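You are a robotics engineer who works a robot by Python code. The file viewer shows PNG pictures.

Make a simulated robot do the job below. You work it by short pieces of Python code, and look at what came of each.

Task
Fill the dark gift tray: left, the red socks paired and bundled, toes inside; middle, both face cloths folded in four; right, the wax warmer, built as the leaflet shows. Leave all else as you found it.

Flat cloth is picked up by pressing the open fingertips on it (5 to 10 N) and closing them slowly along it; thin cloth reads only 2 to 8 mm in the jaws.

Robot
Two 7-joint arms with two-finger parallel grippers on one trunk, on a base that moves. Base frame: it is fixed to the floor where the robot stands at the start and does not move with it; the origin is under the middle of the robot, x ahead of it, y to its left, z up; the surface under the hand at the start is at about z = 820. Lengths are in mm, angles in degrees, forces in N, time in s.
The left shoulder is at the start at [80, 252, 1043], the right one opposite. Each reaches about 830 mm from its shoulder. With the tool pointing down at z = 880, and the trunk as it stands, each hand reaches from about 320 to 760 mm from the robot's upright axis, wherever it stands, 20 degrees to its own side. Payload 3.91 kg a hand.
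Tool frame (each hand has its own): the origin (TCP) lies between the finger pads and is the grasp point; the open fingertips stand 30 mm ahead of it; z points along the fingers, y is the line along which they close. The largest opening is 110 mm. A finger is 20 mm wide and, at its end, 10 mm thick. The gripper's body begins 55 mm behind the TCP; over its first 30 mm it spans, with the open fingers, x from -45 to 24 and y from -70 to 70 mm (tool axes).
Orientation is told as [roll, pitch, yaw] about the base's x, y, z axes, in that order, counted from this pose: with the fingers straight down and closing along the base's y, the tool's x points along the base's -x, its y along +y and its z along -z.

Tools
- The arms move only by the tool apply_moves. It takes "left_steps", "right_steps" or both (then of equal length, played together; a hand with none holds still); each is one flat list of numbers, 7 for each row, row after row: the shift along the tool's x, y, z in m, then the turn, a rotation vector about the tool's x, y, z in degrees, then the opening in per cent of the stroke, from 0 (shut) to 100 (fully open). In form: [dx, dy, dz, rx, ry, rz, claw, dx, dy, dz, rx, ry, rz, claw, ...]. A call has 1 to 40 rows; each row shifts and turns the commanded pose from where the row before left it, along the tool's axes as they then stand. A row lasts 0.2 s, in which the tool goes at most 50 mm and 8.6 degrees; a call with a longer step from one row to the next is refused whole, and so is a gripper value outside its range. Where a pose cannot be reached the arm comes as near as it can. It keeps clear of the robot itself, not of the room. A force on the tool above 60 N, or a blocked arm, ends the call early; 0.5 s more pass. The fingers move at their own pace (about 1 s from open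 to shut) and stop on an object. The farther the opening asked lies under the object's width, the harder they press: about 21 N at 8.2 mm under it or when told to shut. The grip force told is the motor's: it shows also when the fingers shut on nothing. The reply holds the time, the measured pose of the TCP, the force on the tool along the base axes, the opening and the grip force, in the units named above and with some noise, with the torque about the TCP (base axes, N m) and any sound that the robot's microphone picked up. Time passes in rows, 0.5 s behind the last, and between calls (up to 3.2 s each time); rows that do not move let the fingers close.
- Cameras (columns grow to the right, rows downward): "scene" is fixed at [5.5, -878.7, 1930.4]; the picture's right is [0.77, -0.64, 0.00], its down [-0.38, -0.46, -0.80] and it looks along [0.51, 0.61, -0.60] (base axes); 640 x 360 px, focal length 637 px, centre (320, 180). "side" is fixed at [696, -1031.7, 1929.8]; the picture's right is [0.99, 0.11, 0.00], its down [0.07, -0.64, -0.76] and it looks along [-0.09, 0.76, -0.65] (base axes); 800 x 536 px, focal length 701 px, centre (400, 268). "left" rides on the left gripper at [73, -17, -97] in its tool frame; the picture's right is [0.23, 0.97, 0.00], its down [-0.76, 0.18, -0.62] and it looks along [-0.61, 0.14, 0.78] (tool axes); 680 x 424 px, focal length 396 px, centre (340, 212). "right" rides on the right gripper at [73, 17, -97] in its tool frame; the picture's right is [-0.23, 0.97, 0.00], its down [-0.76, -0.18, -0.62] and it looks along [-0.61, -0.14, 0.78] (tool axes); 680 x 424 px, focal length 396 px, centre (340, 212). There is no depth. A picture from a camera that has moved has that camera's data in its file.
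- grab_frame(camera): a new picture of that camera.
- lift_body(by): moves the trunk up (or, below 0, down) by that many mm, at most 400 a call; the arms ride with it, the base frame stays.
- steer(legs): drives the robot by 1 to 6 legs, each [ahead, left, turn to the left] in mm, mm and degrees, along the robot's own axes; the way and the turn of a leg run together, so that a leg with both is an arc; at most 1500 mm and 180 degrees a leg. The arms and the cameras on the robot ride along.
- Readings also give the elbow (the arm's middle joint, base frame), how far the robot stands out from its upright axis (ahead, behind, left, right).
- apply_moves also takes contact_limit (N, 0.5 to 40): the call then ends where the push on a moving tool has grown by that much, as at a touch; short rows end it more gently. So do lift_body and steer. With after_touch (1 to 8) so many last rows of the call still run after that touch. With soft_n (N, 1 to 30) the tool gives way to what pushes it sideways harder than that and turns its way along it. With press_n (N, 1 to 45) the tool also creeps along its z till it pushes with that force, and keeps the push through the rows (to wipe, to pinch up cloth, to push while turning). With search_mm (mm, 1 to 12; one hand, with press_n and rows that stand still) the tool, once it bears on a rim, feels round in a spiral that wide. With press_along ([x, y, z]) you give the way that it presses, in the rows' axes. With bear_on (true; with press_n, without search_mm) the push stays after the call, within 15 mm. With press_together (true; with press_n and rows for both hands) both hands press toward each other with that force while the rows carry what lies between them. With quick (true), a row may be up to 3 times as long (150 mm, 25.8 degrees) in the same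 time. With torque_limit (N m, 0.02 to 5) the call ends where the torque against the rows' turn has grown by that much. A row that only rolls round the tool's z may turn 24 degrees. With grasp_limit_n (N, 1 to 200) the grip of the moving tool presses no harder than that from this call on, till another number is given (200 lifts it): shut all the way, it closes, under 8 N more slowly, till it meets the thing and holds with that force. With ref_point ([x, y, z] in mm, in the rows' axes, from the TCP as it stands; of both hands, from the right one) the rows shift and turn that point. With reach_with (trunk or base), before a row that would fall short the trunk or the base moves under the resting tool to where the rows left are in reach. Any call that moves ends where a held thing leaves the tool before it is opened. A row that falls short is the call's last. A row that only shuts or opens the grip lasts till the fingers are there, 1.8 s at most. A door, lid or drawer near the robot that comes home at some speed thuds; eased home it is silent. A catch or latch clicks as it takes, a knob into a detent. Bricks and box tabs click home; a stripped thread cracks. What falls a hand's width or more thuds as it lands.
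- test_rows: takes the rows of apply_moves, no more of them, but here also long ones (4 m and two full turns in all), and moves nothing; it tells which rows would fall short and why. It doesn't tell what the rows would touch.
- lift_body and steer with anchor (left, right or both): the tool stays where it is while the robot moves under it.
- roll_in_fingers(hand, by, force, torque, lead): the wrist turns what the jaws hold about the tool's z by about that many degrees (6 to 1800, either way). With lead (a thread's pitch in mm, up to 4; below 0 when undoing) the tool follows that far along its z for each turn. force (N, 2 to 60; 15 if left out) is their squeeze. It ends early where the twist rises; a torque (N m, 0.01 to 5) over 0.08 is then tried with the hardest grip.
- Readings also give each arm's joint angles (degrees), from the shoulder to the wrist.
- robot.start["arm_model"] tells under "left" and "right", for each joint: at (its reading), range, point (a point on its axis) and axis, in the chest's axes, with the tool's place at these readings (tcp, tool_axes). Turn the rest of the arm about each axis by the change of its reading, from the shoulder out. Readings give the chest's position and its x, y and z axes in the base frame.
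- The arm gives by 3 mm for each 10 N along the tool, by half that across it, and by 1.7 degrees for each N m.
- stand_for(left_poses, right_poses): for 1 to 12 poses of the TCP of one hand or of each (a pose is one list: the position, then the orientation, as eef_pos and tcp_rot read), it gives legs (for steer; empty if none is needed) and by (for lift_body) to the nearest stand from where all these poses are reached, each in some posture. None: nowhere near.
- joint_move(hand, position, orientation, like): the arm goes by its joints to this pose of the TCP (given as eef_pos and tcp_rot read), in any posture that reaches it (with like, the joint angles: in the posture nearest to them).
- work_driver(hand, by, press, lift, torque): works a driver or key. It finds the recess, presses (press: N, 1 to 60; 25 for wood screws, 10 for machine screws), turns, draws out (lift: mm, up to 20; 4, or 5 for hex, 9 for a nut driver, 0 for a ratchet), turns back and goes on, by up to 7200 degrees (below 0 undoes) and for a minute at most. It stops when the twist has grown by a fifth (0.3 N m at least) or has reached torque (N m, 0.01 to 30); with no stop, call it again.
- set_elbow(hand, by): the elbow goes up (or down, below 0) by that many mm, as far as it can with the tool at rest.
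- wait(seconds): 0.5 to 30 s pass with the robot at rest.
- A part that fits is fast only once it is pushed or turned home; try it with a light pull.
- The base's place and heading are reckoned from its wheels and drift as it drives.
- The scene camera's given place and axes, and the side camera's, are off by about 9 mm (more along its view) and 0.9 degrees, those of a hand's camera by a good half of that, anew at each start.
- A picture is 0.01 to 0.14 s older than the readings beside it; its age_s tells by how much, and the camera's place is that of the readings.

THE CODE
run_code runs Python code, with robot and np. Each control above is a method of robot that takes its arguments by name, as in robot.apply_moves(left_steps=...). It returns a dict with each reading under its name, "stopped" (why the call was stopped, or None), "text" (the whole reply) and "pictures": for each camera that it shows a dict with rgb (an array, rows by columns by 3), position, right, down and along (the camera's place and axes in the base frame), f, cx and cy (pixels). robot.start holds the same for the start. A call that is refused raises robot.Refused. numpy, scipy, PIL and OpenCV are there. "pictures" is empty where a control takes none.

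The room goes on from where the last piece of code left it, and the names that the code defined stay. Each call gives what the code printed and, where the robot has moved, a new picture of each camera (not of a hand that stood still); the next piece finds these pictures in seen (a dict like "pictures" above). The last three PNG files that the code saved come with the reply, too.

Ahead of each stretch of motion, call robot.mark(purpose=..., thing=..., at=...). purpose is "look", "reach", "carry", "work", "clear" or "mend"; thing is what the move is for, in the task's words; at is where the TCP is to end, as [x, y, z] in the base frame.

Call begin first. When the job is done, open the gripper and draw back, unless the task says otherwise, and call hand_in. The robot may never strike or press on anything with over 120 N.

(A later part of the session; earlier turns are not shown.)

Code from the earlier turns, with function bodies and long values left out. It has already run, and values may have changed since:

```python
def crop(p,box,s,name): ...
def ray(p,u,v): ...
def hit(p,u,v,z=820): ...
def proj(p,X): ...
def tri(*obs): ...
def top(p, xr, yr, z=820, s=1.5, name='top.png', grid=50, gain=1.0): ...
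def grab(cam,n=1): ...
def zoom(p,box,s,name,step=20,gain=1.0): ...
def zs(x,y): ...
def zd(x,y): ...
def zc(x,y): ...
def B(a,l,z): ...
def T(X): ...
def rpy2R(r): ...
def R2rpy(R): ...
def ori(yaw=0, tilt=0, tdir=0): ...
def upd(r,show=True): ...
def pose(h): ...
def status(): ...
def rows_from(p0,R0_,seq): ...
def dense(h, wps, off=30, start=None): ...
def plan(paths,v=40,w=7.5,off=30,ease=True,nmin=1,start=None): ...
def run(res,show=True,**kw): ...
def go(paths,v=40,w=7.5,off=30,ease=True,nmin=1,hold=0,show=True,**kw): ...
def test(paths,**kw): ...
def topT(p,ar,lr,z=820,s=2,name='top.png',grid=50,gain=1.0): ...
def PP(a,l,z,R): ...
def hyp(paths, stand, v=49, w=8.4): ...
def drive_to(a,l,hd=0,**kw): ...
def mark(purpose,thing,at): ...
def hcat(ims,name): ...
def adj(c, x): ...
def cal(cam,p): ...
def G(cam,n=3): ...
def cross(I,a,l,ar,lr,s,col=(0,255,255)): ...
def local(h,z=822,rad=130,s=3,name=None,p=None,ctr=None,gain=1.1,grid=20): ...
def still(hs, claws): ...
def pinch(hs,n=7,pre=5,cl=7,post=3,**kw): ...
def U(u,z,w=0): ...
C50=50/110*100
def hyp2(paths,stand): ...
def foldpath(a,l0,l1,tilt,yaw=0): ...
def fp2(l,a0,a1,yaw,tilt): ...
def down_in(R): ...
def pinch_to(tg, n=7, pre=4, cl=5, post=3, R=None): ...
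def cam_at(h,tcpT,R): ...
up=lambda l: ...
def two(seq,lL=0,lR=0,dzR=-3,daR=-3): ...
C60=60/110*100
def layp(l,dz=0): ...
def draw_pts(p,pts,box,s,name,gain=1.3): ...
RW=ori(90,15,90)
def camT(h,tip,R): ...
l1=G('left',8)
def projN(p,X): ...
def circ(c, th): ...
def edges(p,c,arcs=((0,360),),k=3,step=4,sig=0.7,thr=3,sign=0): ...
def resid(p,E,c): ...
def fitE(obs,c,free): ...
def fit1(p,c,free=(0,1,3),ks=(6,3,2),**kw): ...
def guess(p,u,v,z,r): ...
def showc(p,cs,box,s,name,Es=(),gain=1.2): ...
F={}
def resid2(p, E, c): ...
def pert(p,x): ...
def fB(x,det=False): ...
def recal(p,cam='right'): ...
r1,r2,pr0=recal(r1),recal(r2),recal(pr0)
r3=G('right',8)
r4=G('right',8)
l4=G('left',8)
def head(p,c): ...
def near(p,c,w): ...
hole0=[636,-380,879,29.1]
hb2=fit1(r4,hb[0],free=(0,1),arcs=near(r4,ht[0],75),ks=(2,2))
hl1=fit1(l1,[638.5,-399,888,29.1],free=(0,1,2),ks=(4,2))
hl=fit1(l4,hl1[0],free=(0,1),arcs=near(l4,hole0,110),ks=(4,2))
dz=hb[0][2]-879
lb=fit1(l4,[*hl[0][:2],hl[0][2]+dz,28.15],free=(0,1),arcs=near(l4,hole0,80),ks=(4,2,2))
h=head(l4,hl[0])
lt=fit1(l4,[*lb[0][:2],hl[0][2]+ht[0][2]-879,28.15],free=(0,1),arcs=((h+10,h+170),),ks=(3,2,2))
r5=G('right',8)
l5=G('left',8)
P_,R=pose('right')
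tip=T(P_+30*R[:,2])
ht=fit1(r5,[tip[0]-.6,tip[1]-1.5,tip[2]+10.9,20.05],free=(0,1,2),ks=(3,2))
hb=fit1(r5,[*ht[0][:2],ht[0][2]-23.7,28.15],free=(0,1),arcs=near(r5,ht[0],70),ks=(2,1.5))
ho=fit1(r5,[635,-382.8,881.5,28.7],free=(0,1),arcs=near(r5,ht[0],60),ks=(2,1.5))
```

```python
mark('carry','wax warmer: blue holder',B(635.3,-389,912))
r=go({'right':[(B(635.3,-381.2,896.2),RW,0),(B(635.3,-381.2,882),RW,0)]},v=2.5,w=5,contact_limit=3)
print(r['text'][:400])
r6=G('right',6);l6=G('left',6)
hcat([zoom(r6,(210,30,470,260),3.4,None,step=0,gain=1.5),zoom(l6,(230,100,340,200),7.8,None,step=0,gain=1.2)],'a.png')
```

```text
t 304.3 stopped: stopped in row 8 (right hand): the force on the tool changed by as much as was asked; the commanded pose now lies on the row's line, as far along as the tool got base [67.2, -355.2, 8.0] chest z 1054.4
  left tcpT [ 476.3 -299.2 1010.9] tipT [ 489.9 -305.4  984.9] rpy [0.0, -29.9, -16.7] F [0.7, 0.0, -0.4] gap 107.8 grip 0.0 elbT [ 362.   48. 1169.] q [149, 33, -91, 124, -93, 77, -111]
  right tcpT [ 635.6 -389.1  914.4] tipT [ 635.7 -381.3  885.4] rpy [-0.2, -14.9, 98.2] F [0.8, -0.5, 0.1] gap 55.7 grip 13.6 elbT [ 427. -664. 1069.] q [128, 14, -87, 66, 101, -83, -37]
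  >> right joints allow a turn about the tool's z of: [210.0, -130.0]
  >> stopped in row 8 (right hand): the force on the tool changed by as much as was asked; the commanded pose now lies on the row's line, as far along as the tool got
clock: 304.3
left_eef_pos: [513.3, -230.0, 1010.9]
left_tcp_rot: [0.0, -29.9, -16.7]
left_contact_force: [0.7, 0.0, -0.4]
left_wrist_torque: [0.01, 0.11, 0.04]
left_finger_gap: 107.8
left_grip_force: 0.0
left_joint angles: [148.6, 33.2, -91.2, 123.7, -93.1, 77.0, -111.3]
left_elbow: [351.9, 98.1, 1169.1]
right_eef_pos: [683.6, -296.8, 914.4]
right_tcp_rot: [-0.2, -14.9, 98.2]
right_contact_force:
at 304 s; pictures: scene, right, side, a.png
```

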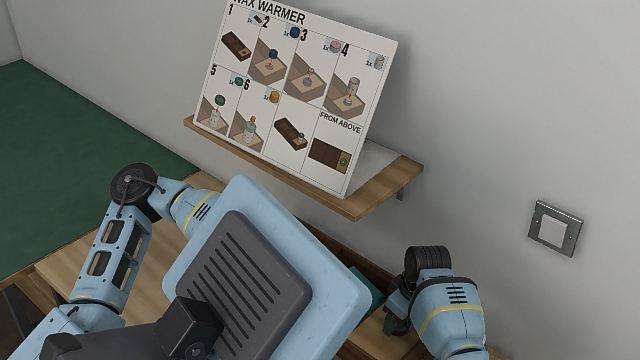

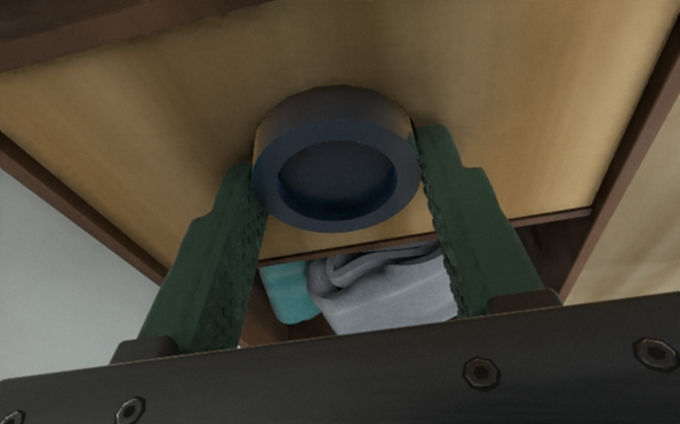

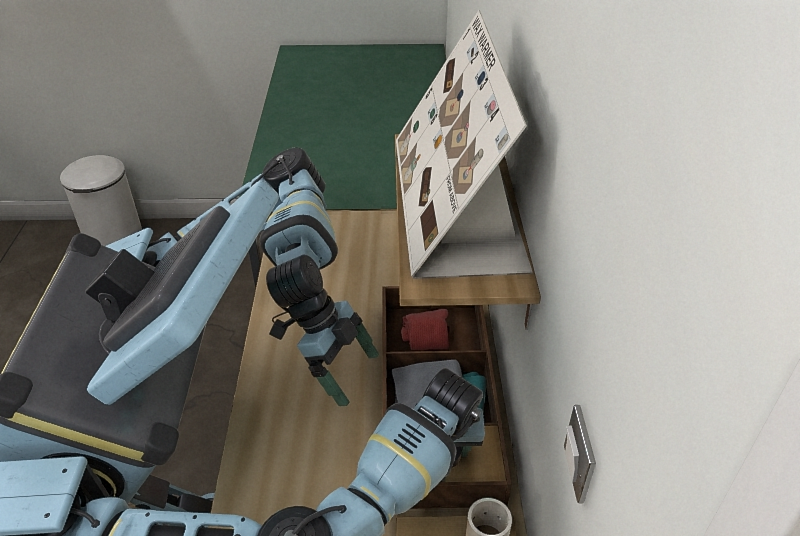

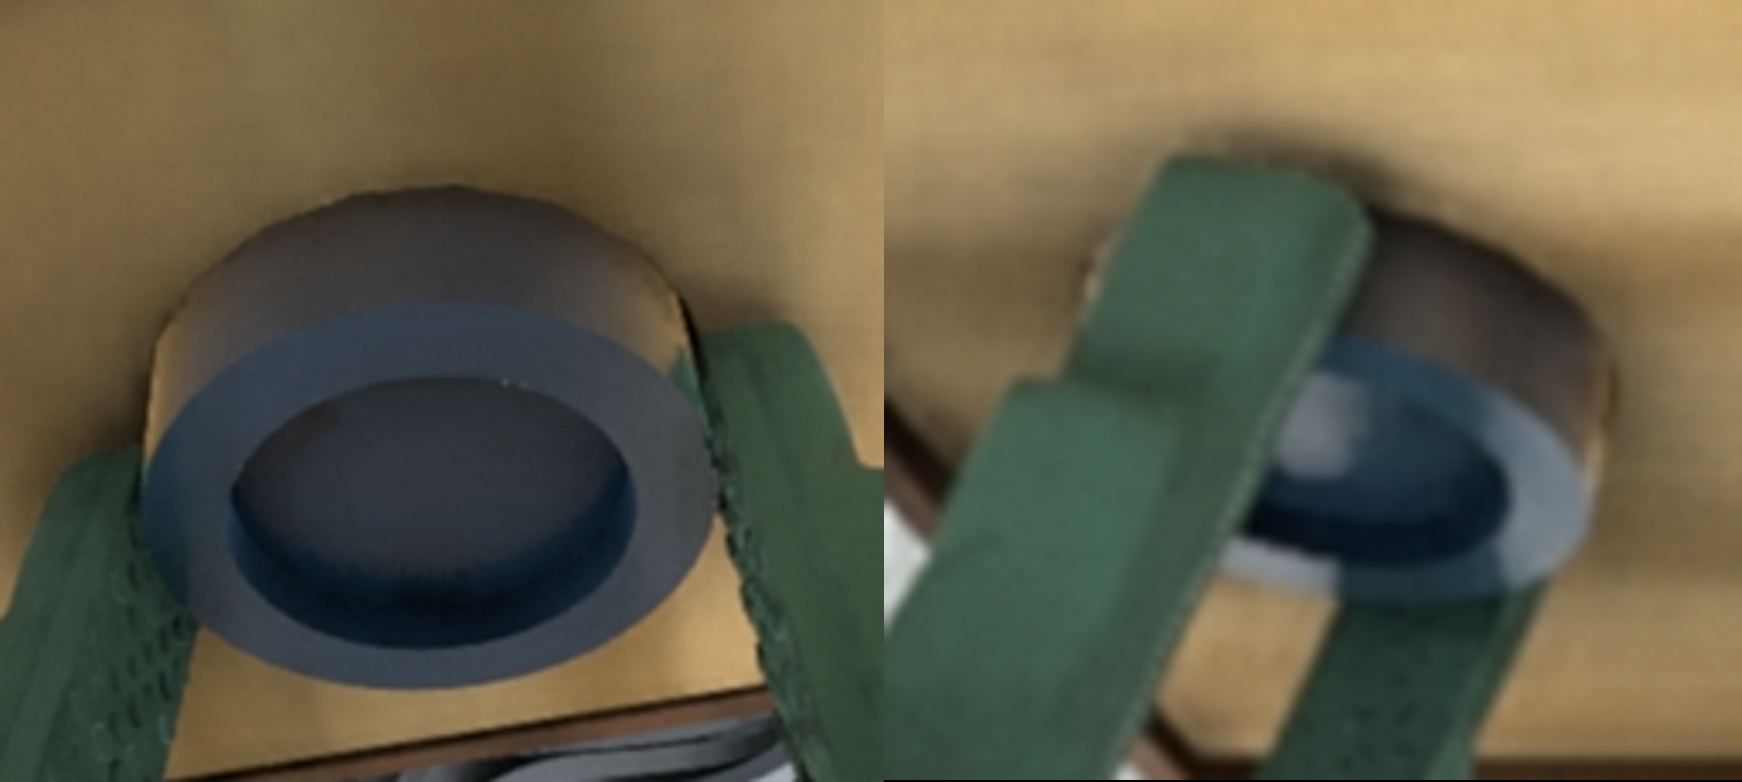

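```python
t0=fitE([(pr0,F['tea0'][1])],[586,-577,843,19.0],[0,1,2]);print('tea pr0',t0)
t3=fit1(r3,t0[0],free=(0,1),arcs=((30,130),),ks=(10,4,2));print('tea r3',t3[0],t3[2],len(t3[1]))
RT8=ori(90,8,90);C66=66/1.1;C54=54/1.1
mark('clear','wax warmer: blue holder',B(635,-395,945))
go({'right':[(B(635.5,-381.3,886),RW,C66)]},v=3,w=5,hold=1,show=False)
mark('reach','wax warmer: tea light',B(588,-578,867))
go({'right':[(B(634,-384,912),RW,C66),(B(612,-450,930),ori(90,12,90),C60),(B(592,-540,912),RT8,C54),(B(588,-574,872),RT8,C54)]},v=35,w=5)
r7=G('right',8);l7=G('left',8)
hcat([zoom(r7,(160,0,500,280),2.8,None,step=20,gain=1.4),zoom(l7,(230,100,340,200),7.8,None,step=0,gain=1.2)],'a.png')
```

```text
tea pr0 (array([ 585.80297298, -578.5443571 ,  842.7906984 ,   19.        ]), 0.05286046435180045)
tea r3 [ 585.13159758 -576.1726818   842.7906984    19.        ] 0.24536823504987237 23
t 307.2 stopped: None base [67.2, -355.1, 8.0] chest z 1055.2
  left tcpT [ 476.3 -299.1 1011. ] tipT [ 489.9 -305.3  985. ] rpy [0.0, -29.9, -16.7] F [0.5, 0.0, -0.4] gap 107.8 grip 0.1 elbT [ 362.   48. 1169.] q [149, 33, -91, 124, -93, 77, -111]
  right tcpT [ 588.4 -577.8  902. ] tipT [ 588.3 -573.7  872.3] rpy [0.2, -7.9, 97.9] F [0.3, -0.4, 0.1] gap 55.0 grip 0.0 elbT [ 364. -814. 1064.] q [127, 42, -88, 90, 98, -89, -41]
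  >> right joints allow a turn about the tool's z of: [210.0, -130.0]
at 307 s; pictures: scene, right, side, a.png
```

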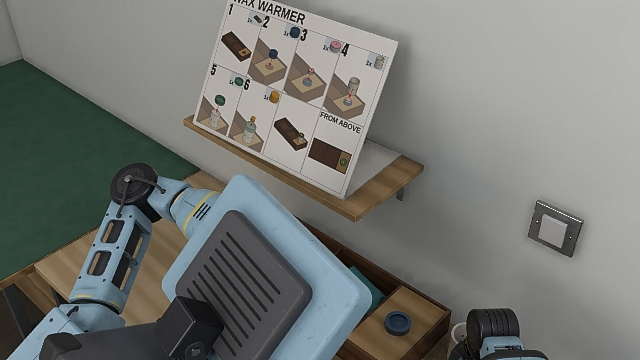

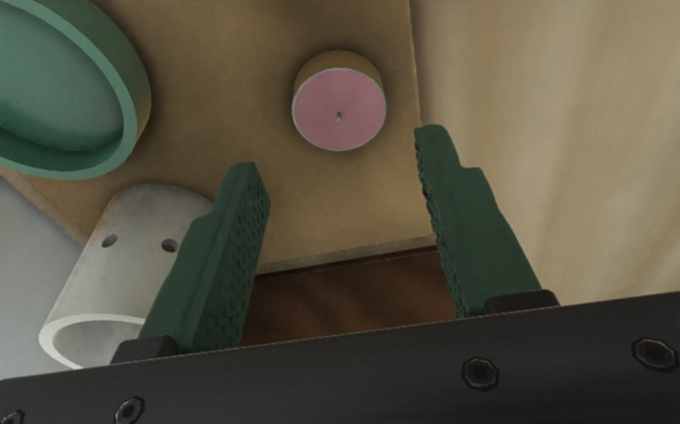

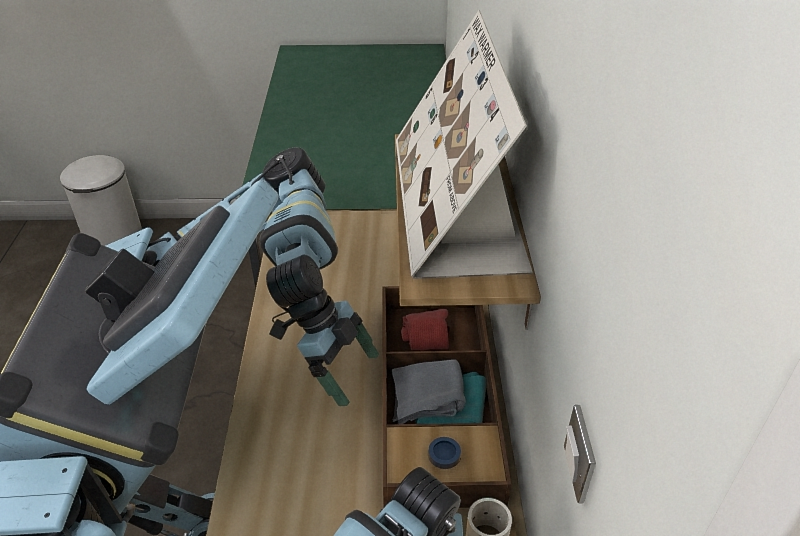

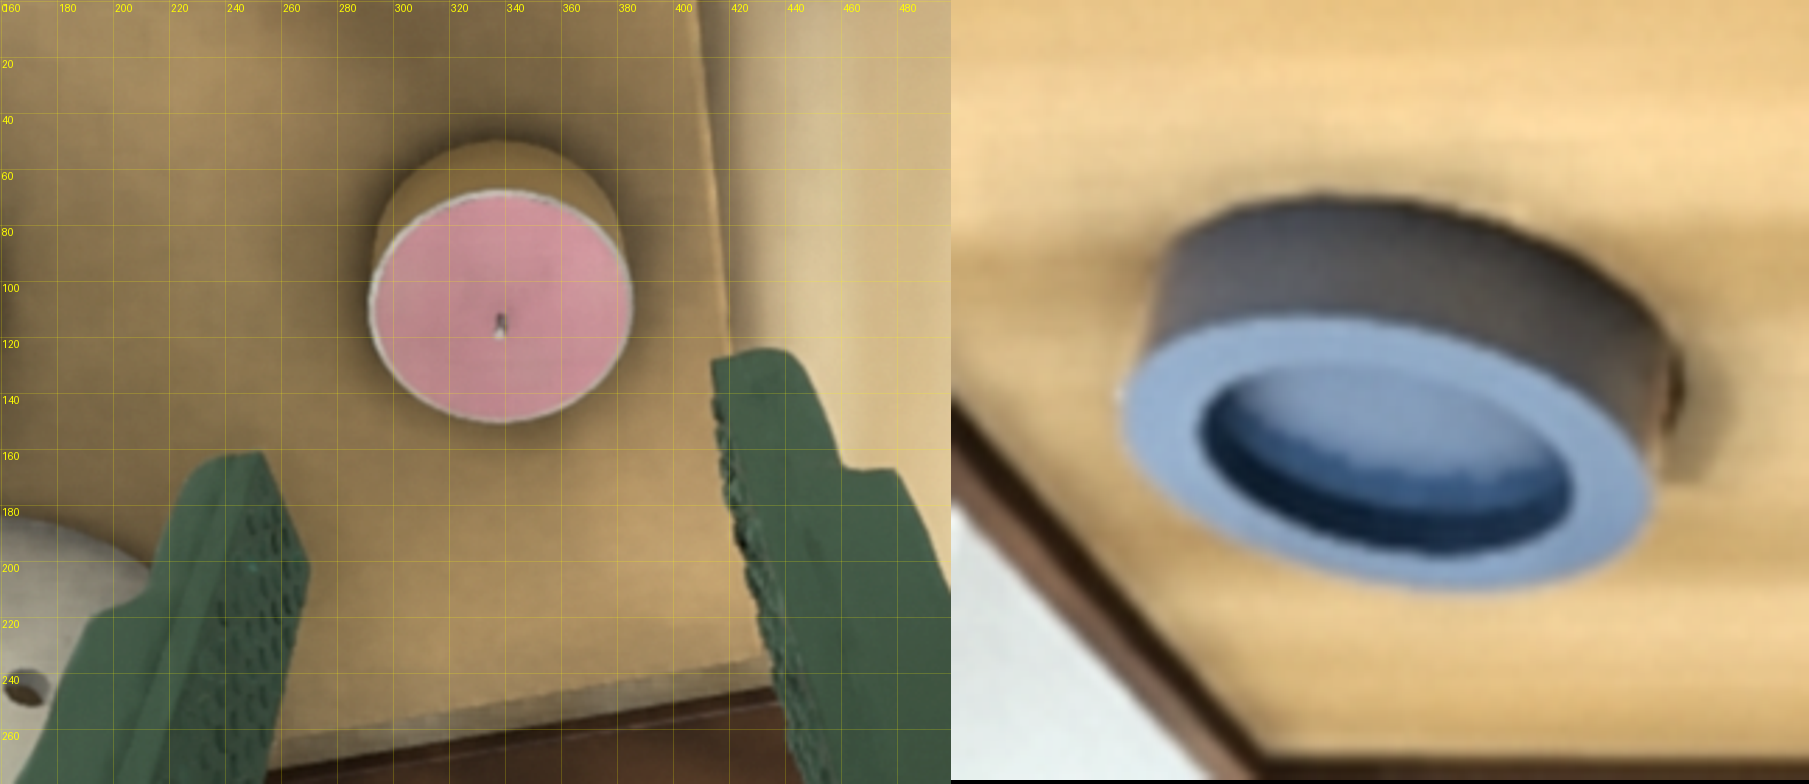

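```python
t7=fit1(r7,guess(r7,338,109,843,19.3),free=(0,1,3),ks=(4,2,1.5),sign=-1);print('tea r7',t7[0].round(2),t7[2])
print('two-view',fitE([(r7,t7[1]),(r3,t3[1])],t7[0],[0,1,2,3]))
print('r=19',fitE([(r7,t7[1])],[*t7[0][:3],19],[0,1,2]),'r=19.5',fitE([(r7,t7[1])],[*t7[0][:3],19.5],[0,1,2]))
tb=fit1(r7,[*t7[0][:2],828,t7[0][3]],free=(2,),arcs=near(r7,t7[0],60),ks=(4,2));print('tea base',tb[0].round(2),tb[2])
hl7=fit1(l7,[639.7,-399.7,901,28.15],free=(0,1,2),ks=(4,2,2));print('holder top L',hl7[0].round(2),hl7[2])
hi7=fit1(l7,[*hl7[0][:3],20.05],free=(0,1,3),ks=(2,2));print('recess L',hi7[0].round(2),hi7[2])
print('hole L r=28.7',fitE([(l1,hl1[1])],[*hl1[0][:3],28.7],[0,1,2]))
rf=fit1(r4,[636.07,-381.63,917,20.05],free=(2,),arcs=((40,120),),ks=(6,3,2));print('recess floor (top 925.2)',rf[0].round(2),rf[2])
d0=fitE([(pr0,F['dish_i0'][1])],F['dish_i0'][0],[0,1,3]);print('dish pr0',d0)
showc(r7,[t7[0],tb[0]],(270,30,410,170),6,'a.png')
zoom(r7,(0,0,200,220),5,'b.png',gain=1.3)
showc(r4,[rf[0]],(250,110,430,240),6,'c.png',gain=2.5)
```

```text
tea r7 [ 585.34 -576.1   843.     18.85] 0.09576673267166676
two-view (array([ 585.3306491 , -576.10024677,  842.99540089,   18.84975195]), 0.09136495528097394)
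r=19 (array([ 585.46035891, -575.42638236,  841.90318031,   19.        ]), 0.095766733179472) r=19.5 (array([ 585.86641039, -573.16979407,  838.23354207,   19.5       ]), 0.0957667290322661)
tea base [ 585.34 -576.1   828.55   18.85] 0.09722663222401126
holder top L [ 634.39 -398.02  904.08   28.15] 0.2849485802003389
recess L [ 634.19 -397.79  904.08   19.68] 0.10549382242021746
hole L r=28.7 (array([ 636.48146367, -398.10637925,  889.26281857,   28.7       ]), 0.1073999980544249)
recess floor (top 925.2) [ 636.07 -381.63  915.01   20.05] 0.49815644803531617
dish pr0 (array([ 695.3883588 , -617.37538025,  850.        ,   34.01153416]), 0.06001571584066239)
at 307 s; pictures: a.png, b.png, c.png
```

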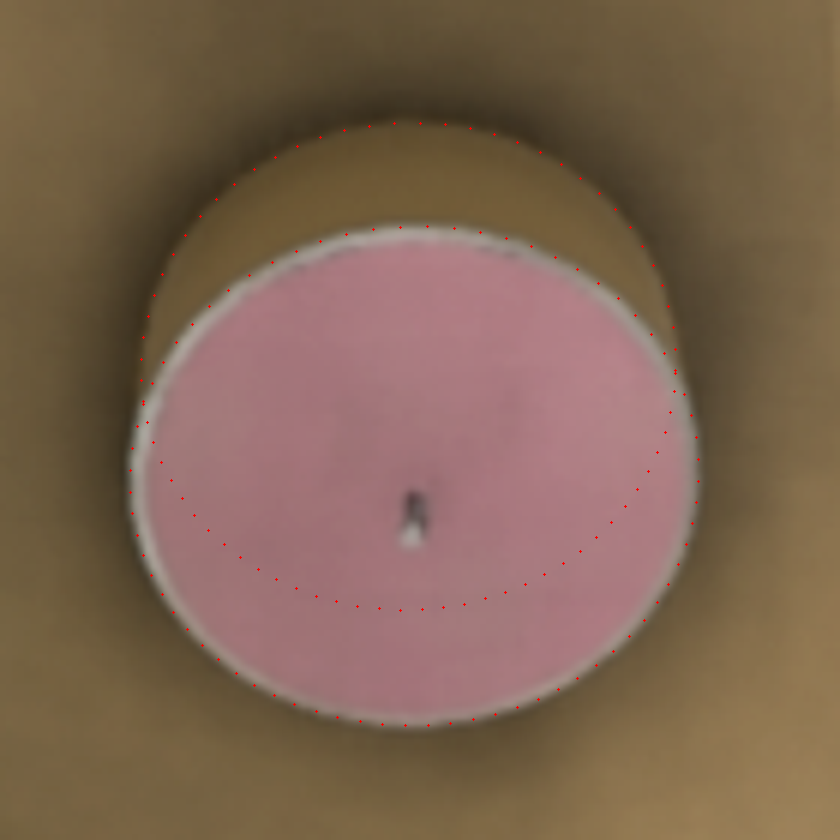

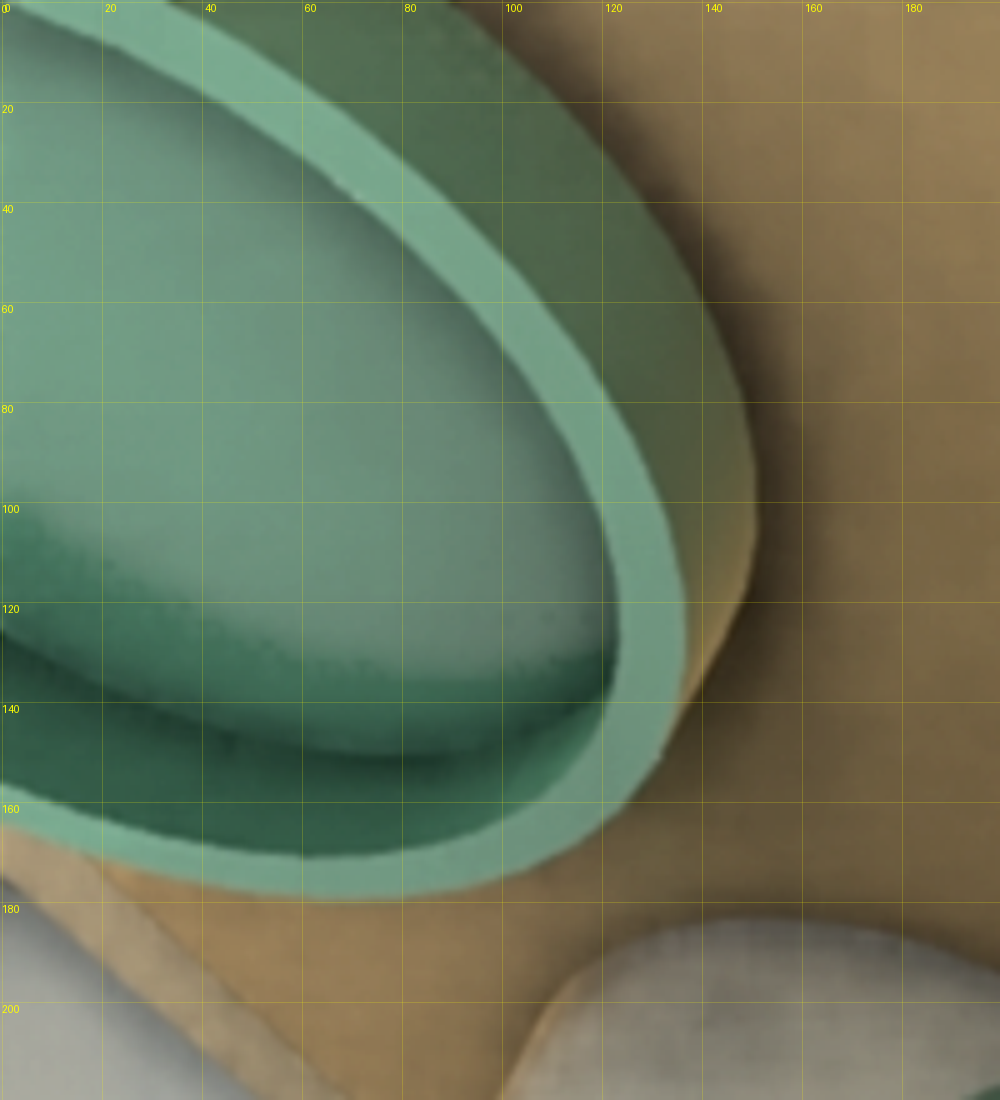

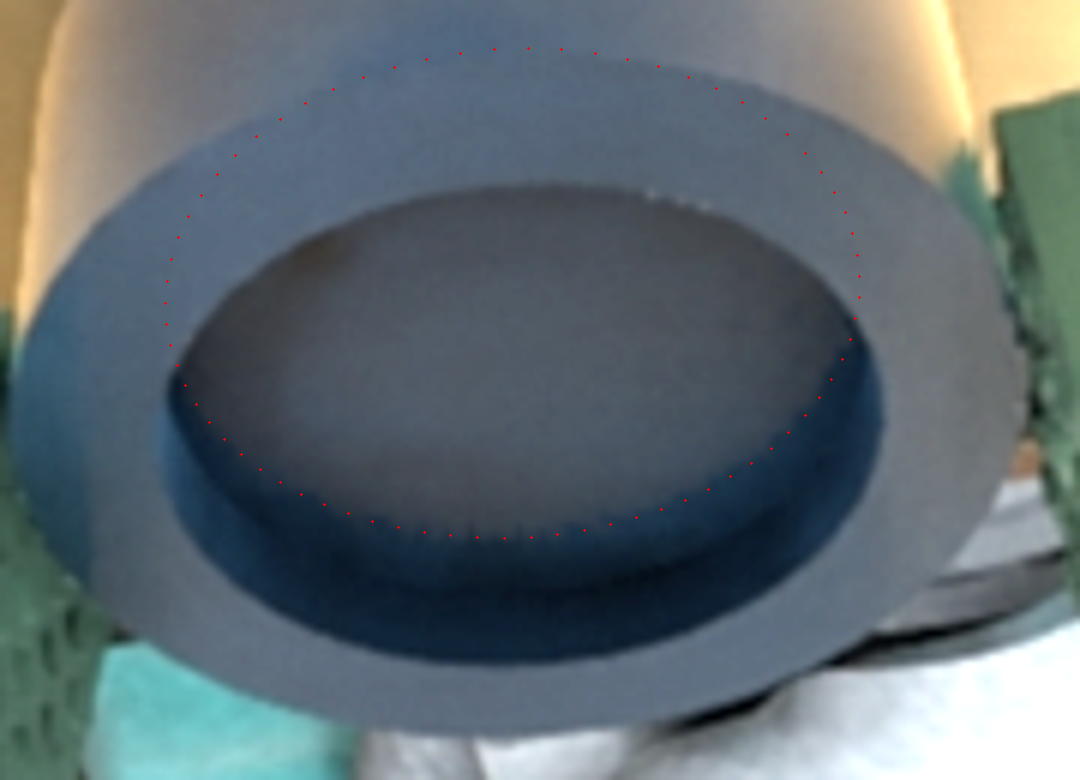

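```python
mark('reach','wax warmer: tea light',B(585.4,-579.4,866))
go({'right':[(B(585.6,-575.2,850),RT8,C50),(B(585.4,-575.2,836.3),RT8,C50)]},v=14,w=5,show=False)
run(still(['right'],{'right':[0]}),grasp_limit_n=9)
r8=G('right',6)
t8=fit1(r8,[585.4,-575.7,842.4,18.95],free=(0,1,2),arcs=((30,150),(210,330)),ks=(4,2,1.5),sign=-1);print('tea',t8[0].round(2),t8[2])
showc(r8,[t8[0]],(220,60,460,250),5,'a.png')
```

```text
t 310.1 stopped: None base [67.2, -355.2, 8.0] chest z 1055.1
  left tcpT [ 476.3 -299.2 1011. ] tipT [ 489.9 -305.4  985. ] rpy [0.0, -29.9, -16.7] F [0.4, -0.4, -0.1] gap 107.8 grip 0.1 elbT [ 362.   48. 1169.] q [149, 33, -91, 124, -93, 77, -111]
  right tcpT [ 585.2 -579.2  866.6] tipT [ 585.2 -575.   836.9] rpy [0.0, -8.1, 97.9] F [0.6, -0.6, 0.2] gap 37.1 grip 8.4 elbT [ 361. -818. 1051.] q [125, 43, -90, 92, 96, -84, -41]
  >> right joints allow a turn about the tool's z of: [210.0, -130.0]
tea [ 584.42 -575.86  842.09   18.95] 0.09912903994814266
at 310 s; pictures: scene, right, side, a.png
```

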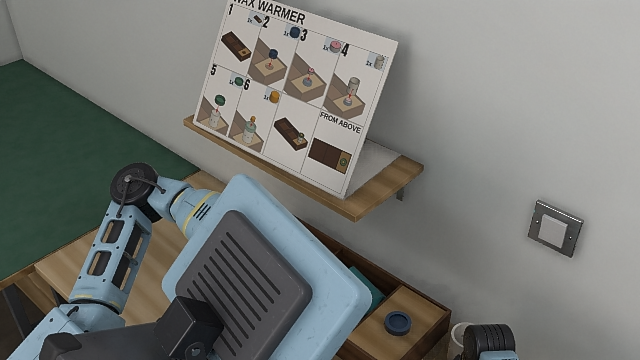

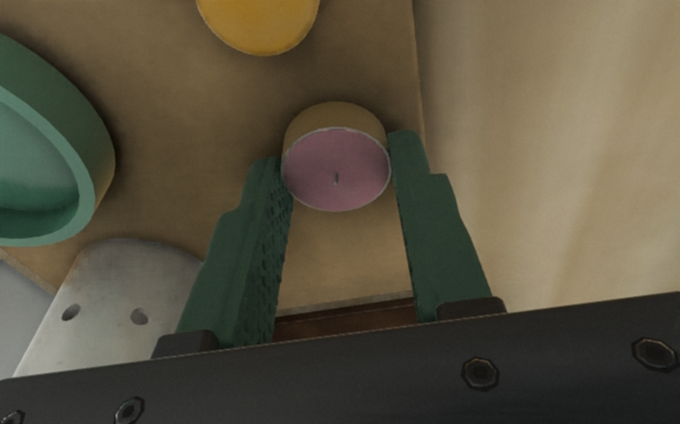

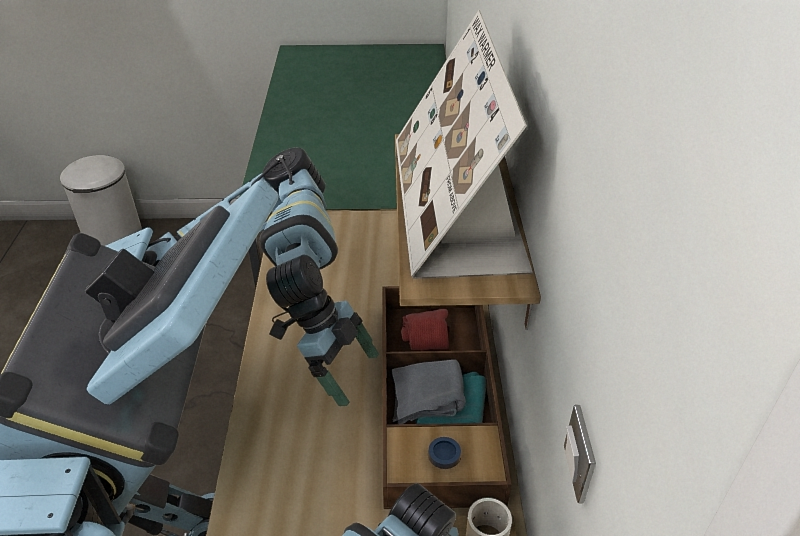

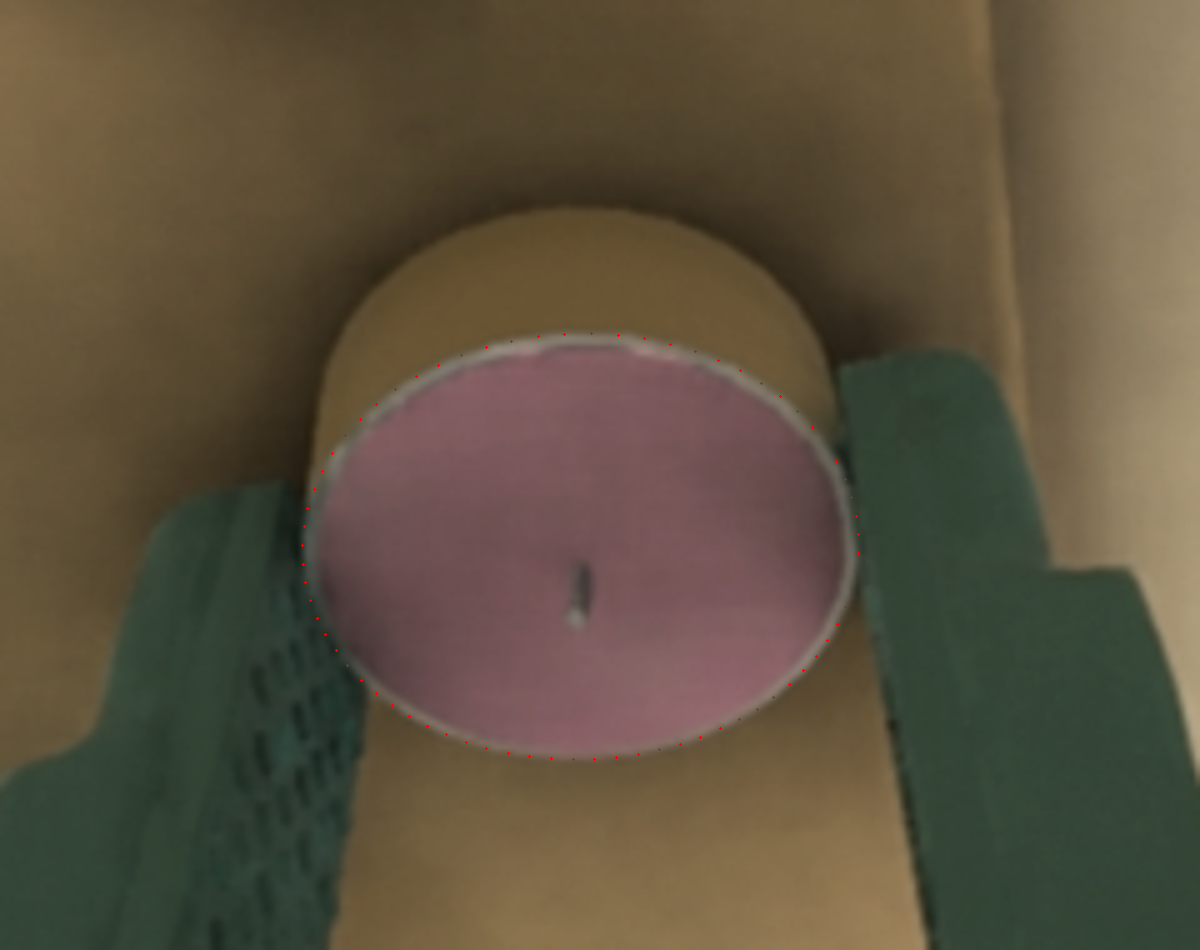

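```python
mark('carry','wax warmer: tea light',B(635.8,-386.4,929))
go({'right':[(B(585.6,-574,862),RT8,0),(B(590,-545,910),RT8,0),(B(614,-450,929),RT8,0),(B(633,-390,924),RT8,0),(B(635.8,-382.3,915),RT8,0)]},v=32,w=5)
r9=G('right',8);l9=G('left',8)
def tipT(h='right'):
    P_,R=pose(h);return T(P_+30*R[:,2])
tp=tipT()
t9=fit1(r9,[tp[0]-.8,tp[1]-.85,tp[2]+5.2,18.95],free=(0,1,2),arcs=((30,150),(210,330)),ks=(3,2,1.5),sign=-1);print('tea top',t9[0].round(2),t9[2])
tb=fit1(r9,[*t9[0][:2],t9[0][2]-14.4,18.95],free=(0,1),arcs=near(r9,t9[0],65),ks=(3,2,1.5));print('tea bottom',tb[0].round(2),tb[2])
ho=fit1(r9,[635,-383,895.5,28.15],free=(0,1,2),arcs=near(r9,t9[0],75),ks=(5,3,2));print('holder o',ho[0].round(2),ho[2])
ho2=fit1(r9,[635,-383,895.5,28.15],free=(0,1),arcs=near(r9,t9[0],75),ks=(5,3,2));print('holder o',ho2[0].round(2),ho2[2])
hi=fit1(r9,[*ho2[0][:3],20.05],free=(0,1),arcs=near(r9,t9[0],65),ks=(3,2));print('holder i',hi[0].round(2),hi[2])
hcat([showc(r9,[t9[0],tb[0],ho2[0],hi[0]],(230,30,450,230),4,None,gain=1.4),zoom(l9,(240,115,340,205),8.8,None,step=0,gain=1.2)],'a.png')
```

```text
t 312.6 stopped: None base [67.2, -355.2, 8.0] chest z 1055.0
  left tcpT [ 476.3 -299.3 1011. ] tipT [ 489.9 -305.5  985. ] rpy [0.0, -29.9, -16.7] F [0.3, 0.1, -0.4] gap 107.8 grip 0.0 elbT [ 362.   48. 1169.] q [149, 33, -91, 124, -93, 77, -111]
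  right tcpT [ 635.5 -387.1  944.3] tipT [ 635.5 -382.9  914.6] rpy [0.0, -8.1, 97.9] F [0.5, -0.6, 0.0] gap 37.1 grip 7.7 elbT [ 426. -637. 1092.] q [131, 9, -88, 61, 100, -91, -37]
  >> right joints allow a turn about the tool's z of: [210.0, -130.0]
tea top [ 634.76 -381.69  917.97   18.95] 0.41585160707608826
tea bottom [ 634.78 -382.84  903.57   18.95] 0.18006218535457247
holder o [ 634.79 -382.78  892.58   28.15] 0.11124303782648401
holder o [ 634.53 -383.99  895.5    28.15] 0.34994978142172384
holder i [ 634.5  -384.27  895.5    20.05] 0.11563727564608423
at 313 s; pictures: scene, right, side, a.png
```

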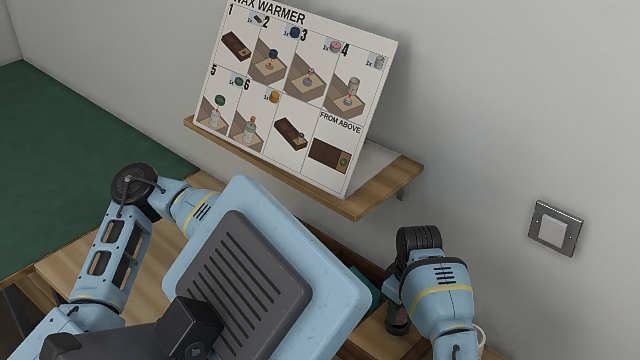

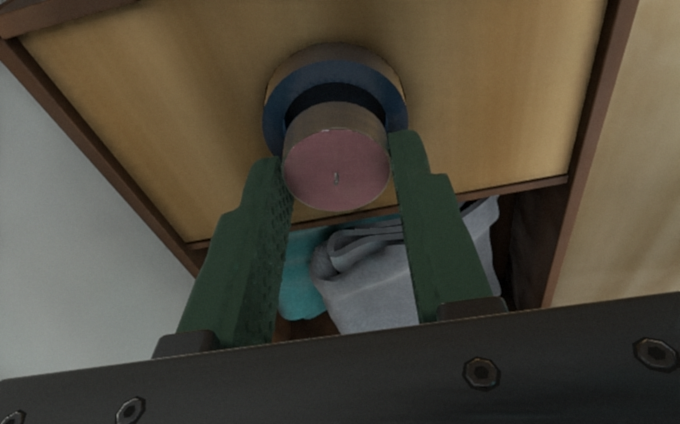

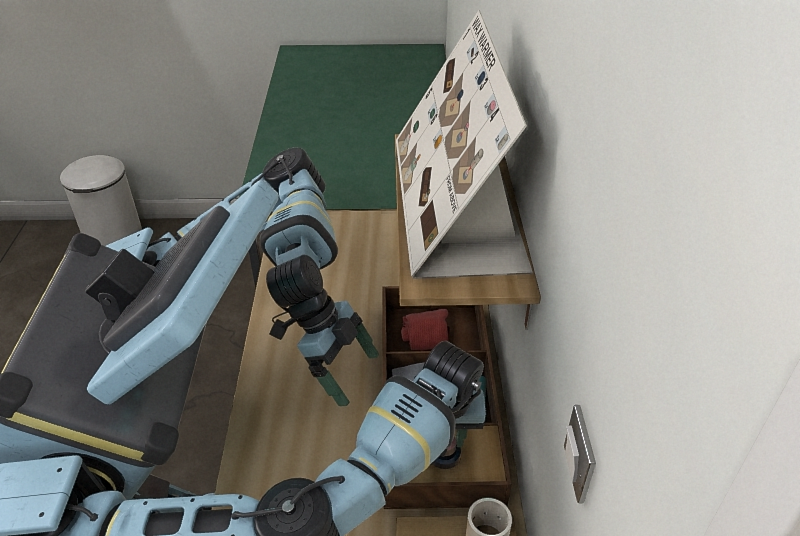

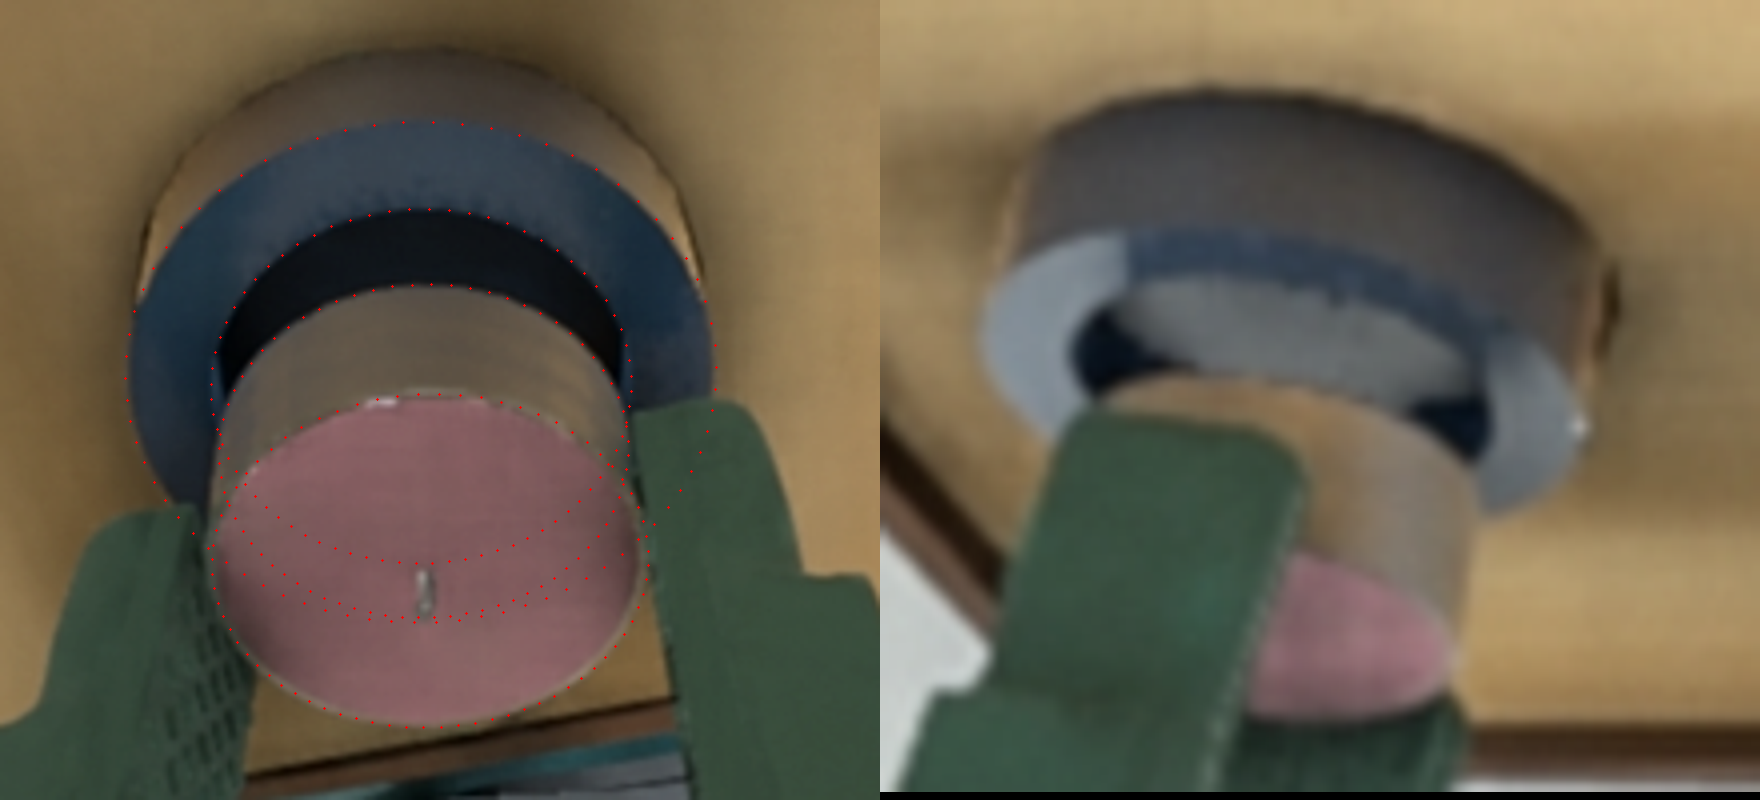

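```python
def perp(p,c1,c2):
    h=np.radians(head(p,c2));d=np.array(c1[:2])-np.array(c2[:2]);return round(float(-d[0]*np.sin(h)+d[1]*np.cos(h)),2),round(float(d[0]*np.cos(h)+d[1]*np.sin(h)),2)
hL=fit1(l9,[634.3,-397.9,904,28.15],free=(0,1),arcs=near(l9,hl7[0],105),ks=(3,2));print('holder L',hL[0].round(2),hL[2])
hLi=fit1(l9,[*hL[0][:3],19.8],free=(0,1),arcs=near(l9,hl7[0],100),ks=(2,1.5));print('recess L',hLi[0].round(2),hLi[2])
tLb=fit1(l9,[*hL[0][:2],904+11.5,18.95],free=(0,1),arcs=near(l9,hl7[0],75),ks=(3,2,1.5));print('tea bottom L',tLb[0].round(2),tLb[2],perp(l9,tLb[0],hL[0]),perp(l9,tLb[0],hLi[0]))
h=head(l9,hL[0]);tLt=fit1(l9,[*tLb[0][:2],904+26,18.95],free=(0,1),arcs=((h+10,h+170),),ks=(3,2,1.5));print('tea top L',tLt[0].round(2),tLt[2],perp(l9,tLt[0],hL[0]))
showc(l9,[hL[0],hLi[0],tLb[0],tLt[0]],(240,115,340,205),11,'a.png')
```

```text
holder L [ 634.59 -398.26  904.     28.15] 0.1964089724081155
recess L [ 634.19 -398.04  904.     19.8 ] 0.2838403598816588
tea bottom L [ 630.57 -395.57  915.5    18.95] 0.19629371993096484 (0.67, -4.79) (0.65, -4.33)
tea top L [ 631.19 -395.84  930.     18.95] 0.16422541264973622 (0.7, -4.11)
at 313 s; pictures: a.png
```

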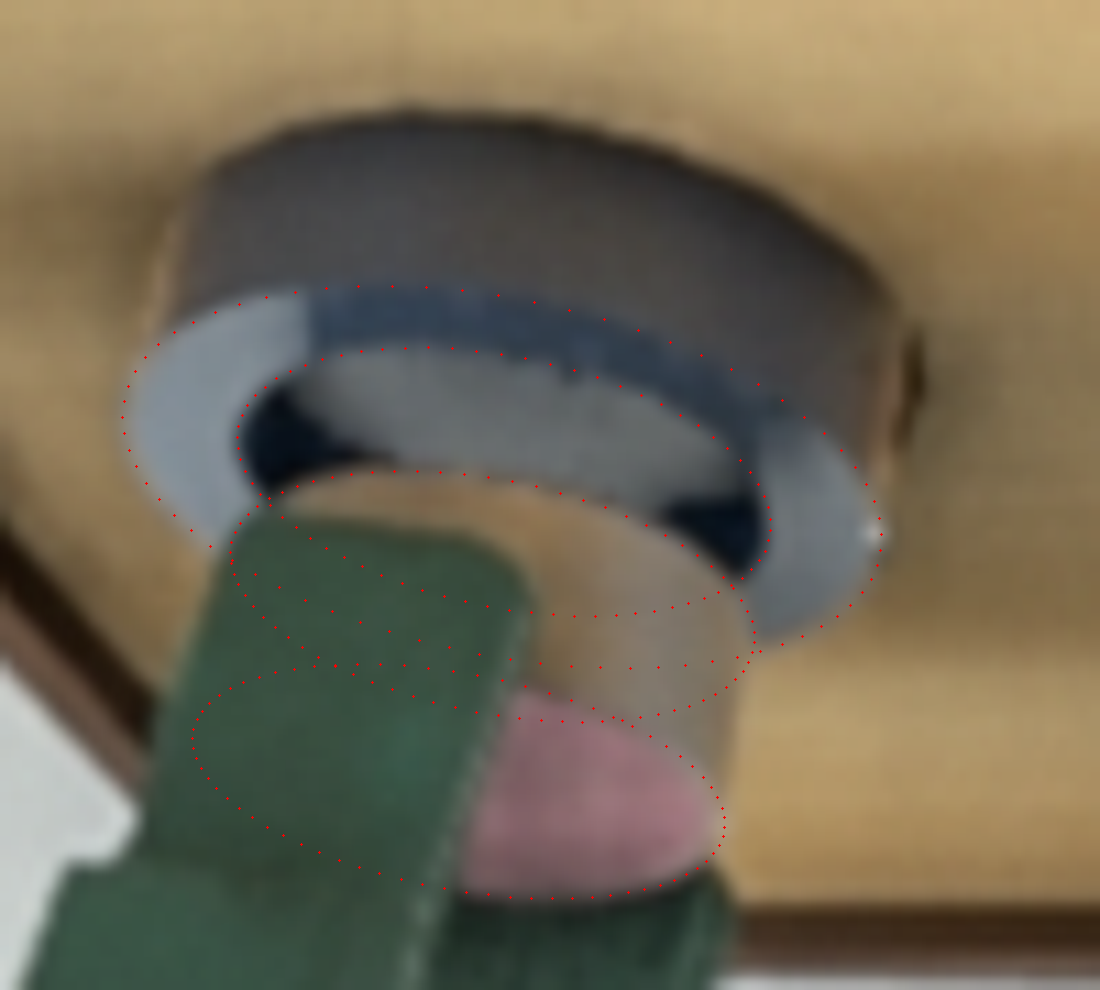

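```python
r=go({'right':[(B(635.3,-383.45,909),RT8,0),(B(635.3,-383.45,897),RT8,0)]},v=2.5,w=5,contact_limit=2.5)
r10=G('right',6);l10=G('left',6)
hcat([zoom(r10,(220,50,460,250),4,None,step=0,gain=1.5),zoom(l10,(240,115,340,205),8.8,None,step=0,gain=1.2)],'a.png')
```

```text
t 314.9 stopped: stopped in row 9 (right hand): the force on the tool changed by as much as was asked; the commanded pose now lies on the row's line, as far along as the tool got base [67.2, -355.2, 8.0] chest z 1055.0
  left tcpT [ 476.3 -299.2 1010.9] tipT [ 489.9 -305.4  984.9] rpy [0.0, -29.9, -16.7] F [0.2, -0.2, 0.0] gap 107.8 grip 0.1 elbT [ 362.   48. 1169.] q [149, 33, -91, 124, -93, 77, -111]
  right tcpT [ 635.  -387.6  929.9] tipT [ 635.1 -383.3  900.2] rpy [0.0, -8.1, 97.9] F [0.4, -0.5, 0.4] gap 37.1 grip 8.0 elbT [ 428. -641. 1084.] q [130, 10, -88, 62, 99, -90, -37]
  >> right joints allow a turn about the tool's z of: [210.0, -130.0]
  >> stopped in row 9 (right hand): the force on the tool changed by as much as was asked; the commanded pose now lies on the row's line, as far along as the tool got
at 315 s; pictures: scene, right, side, a.png
```

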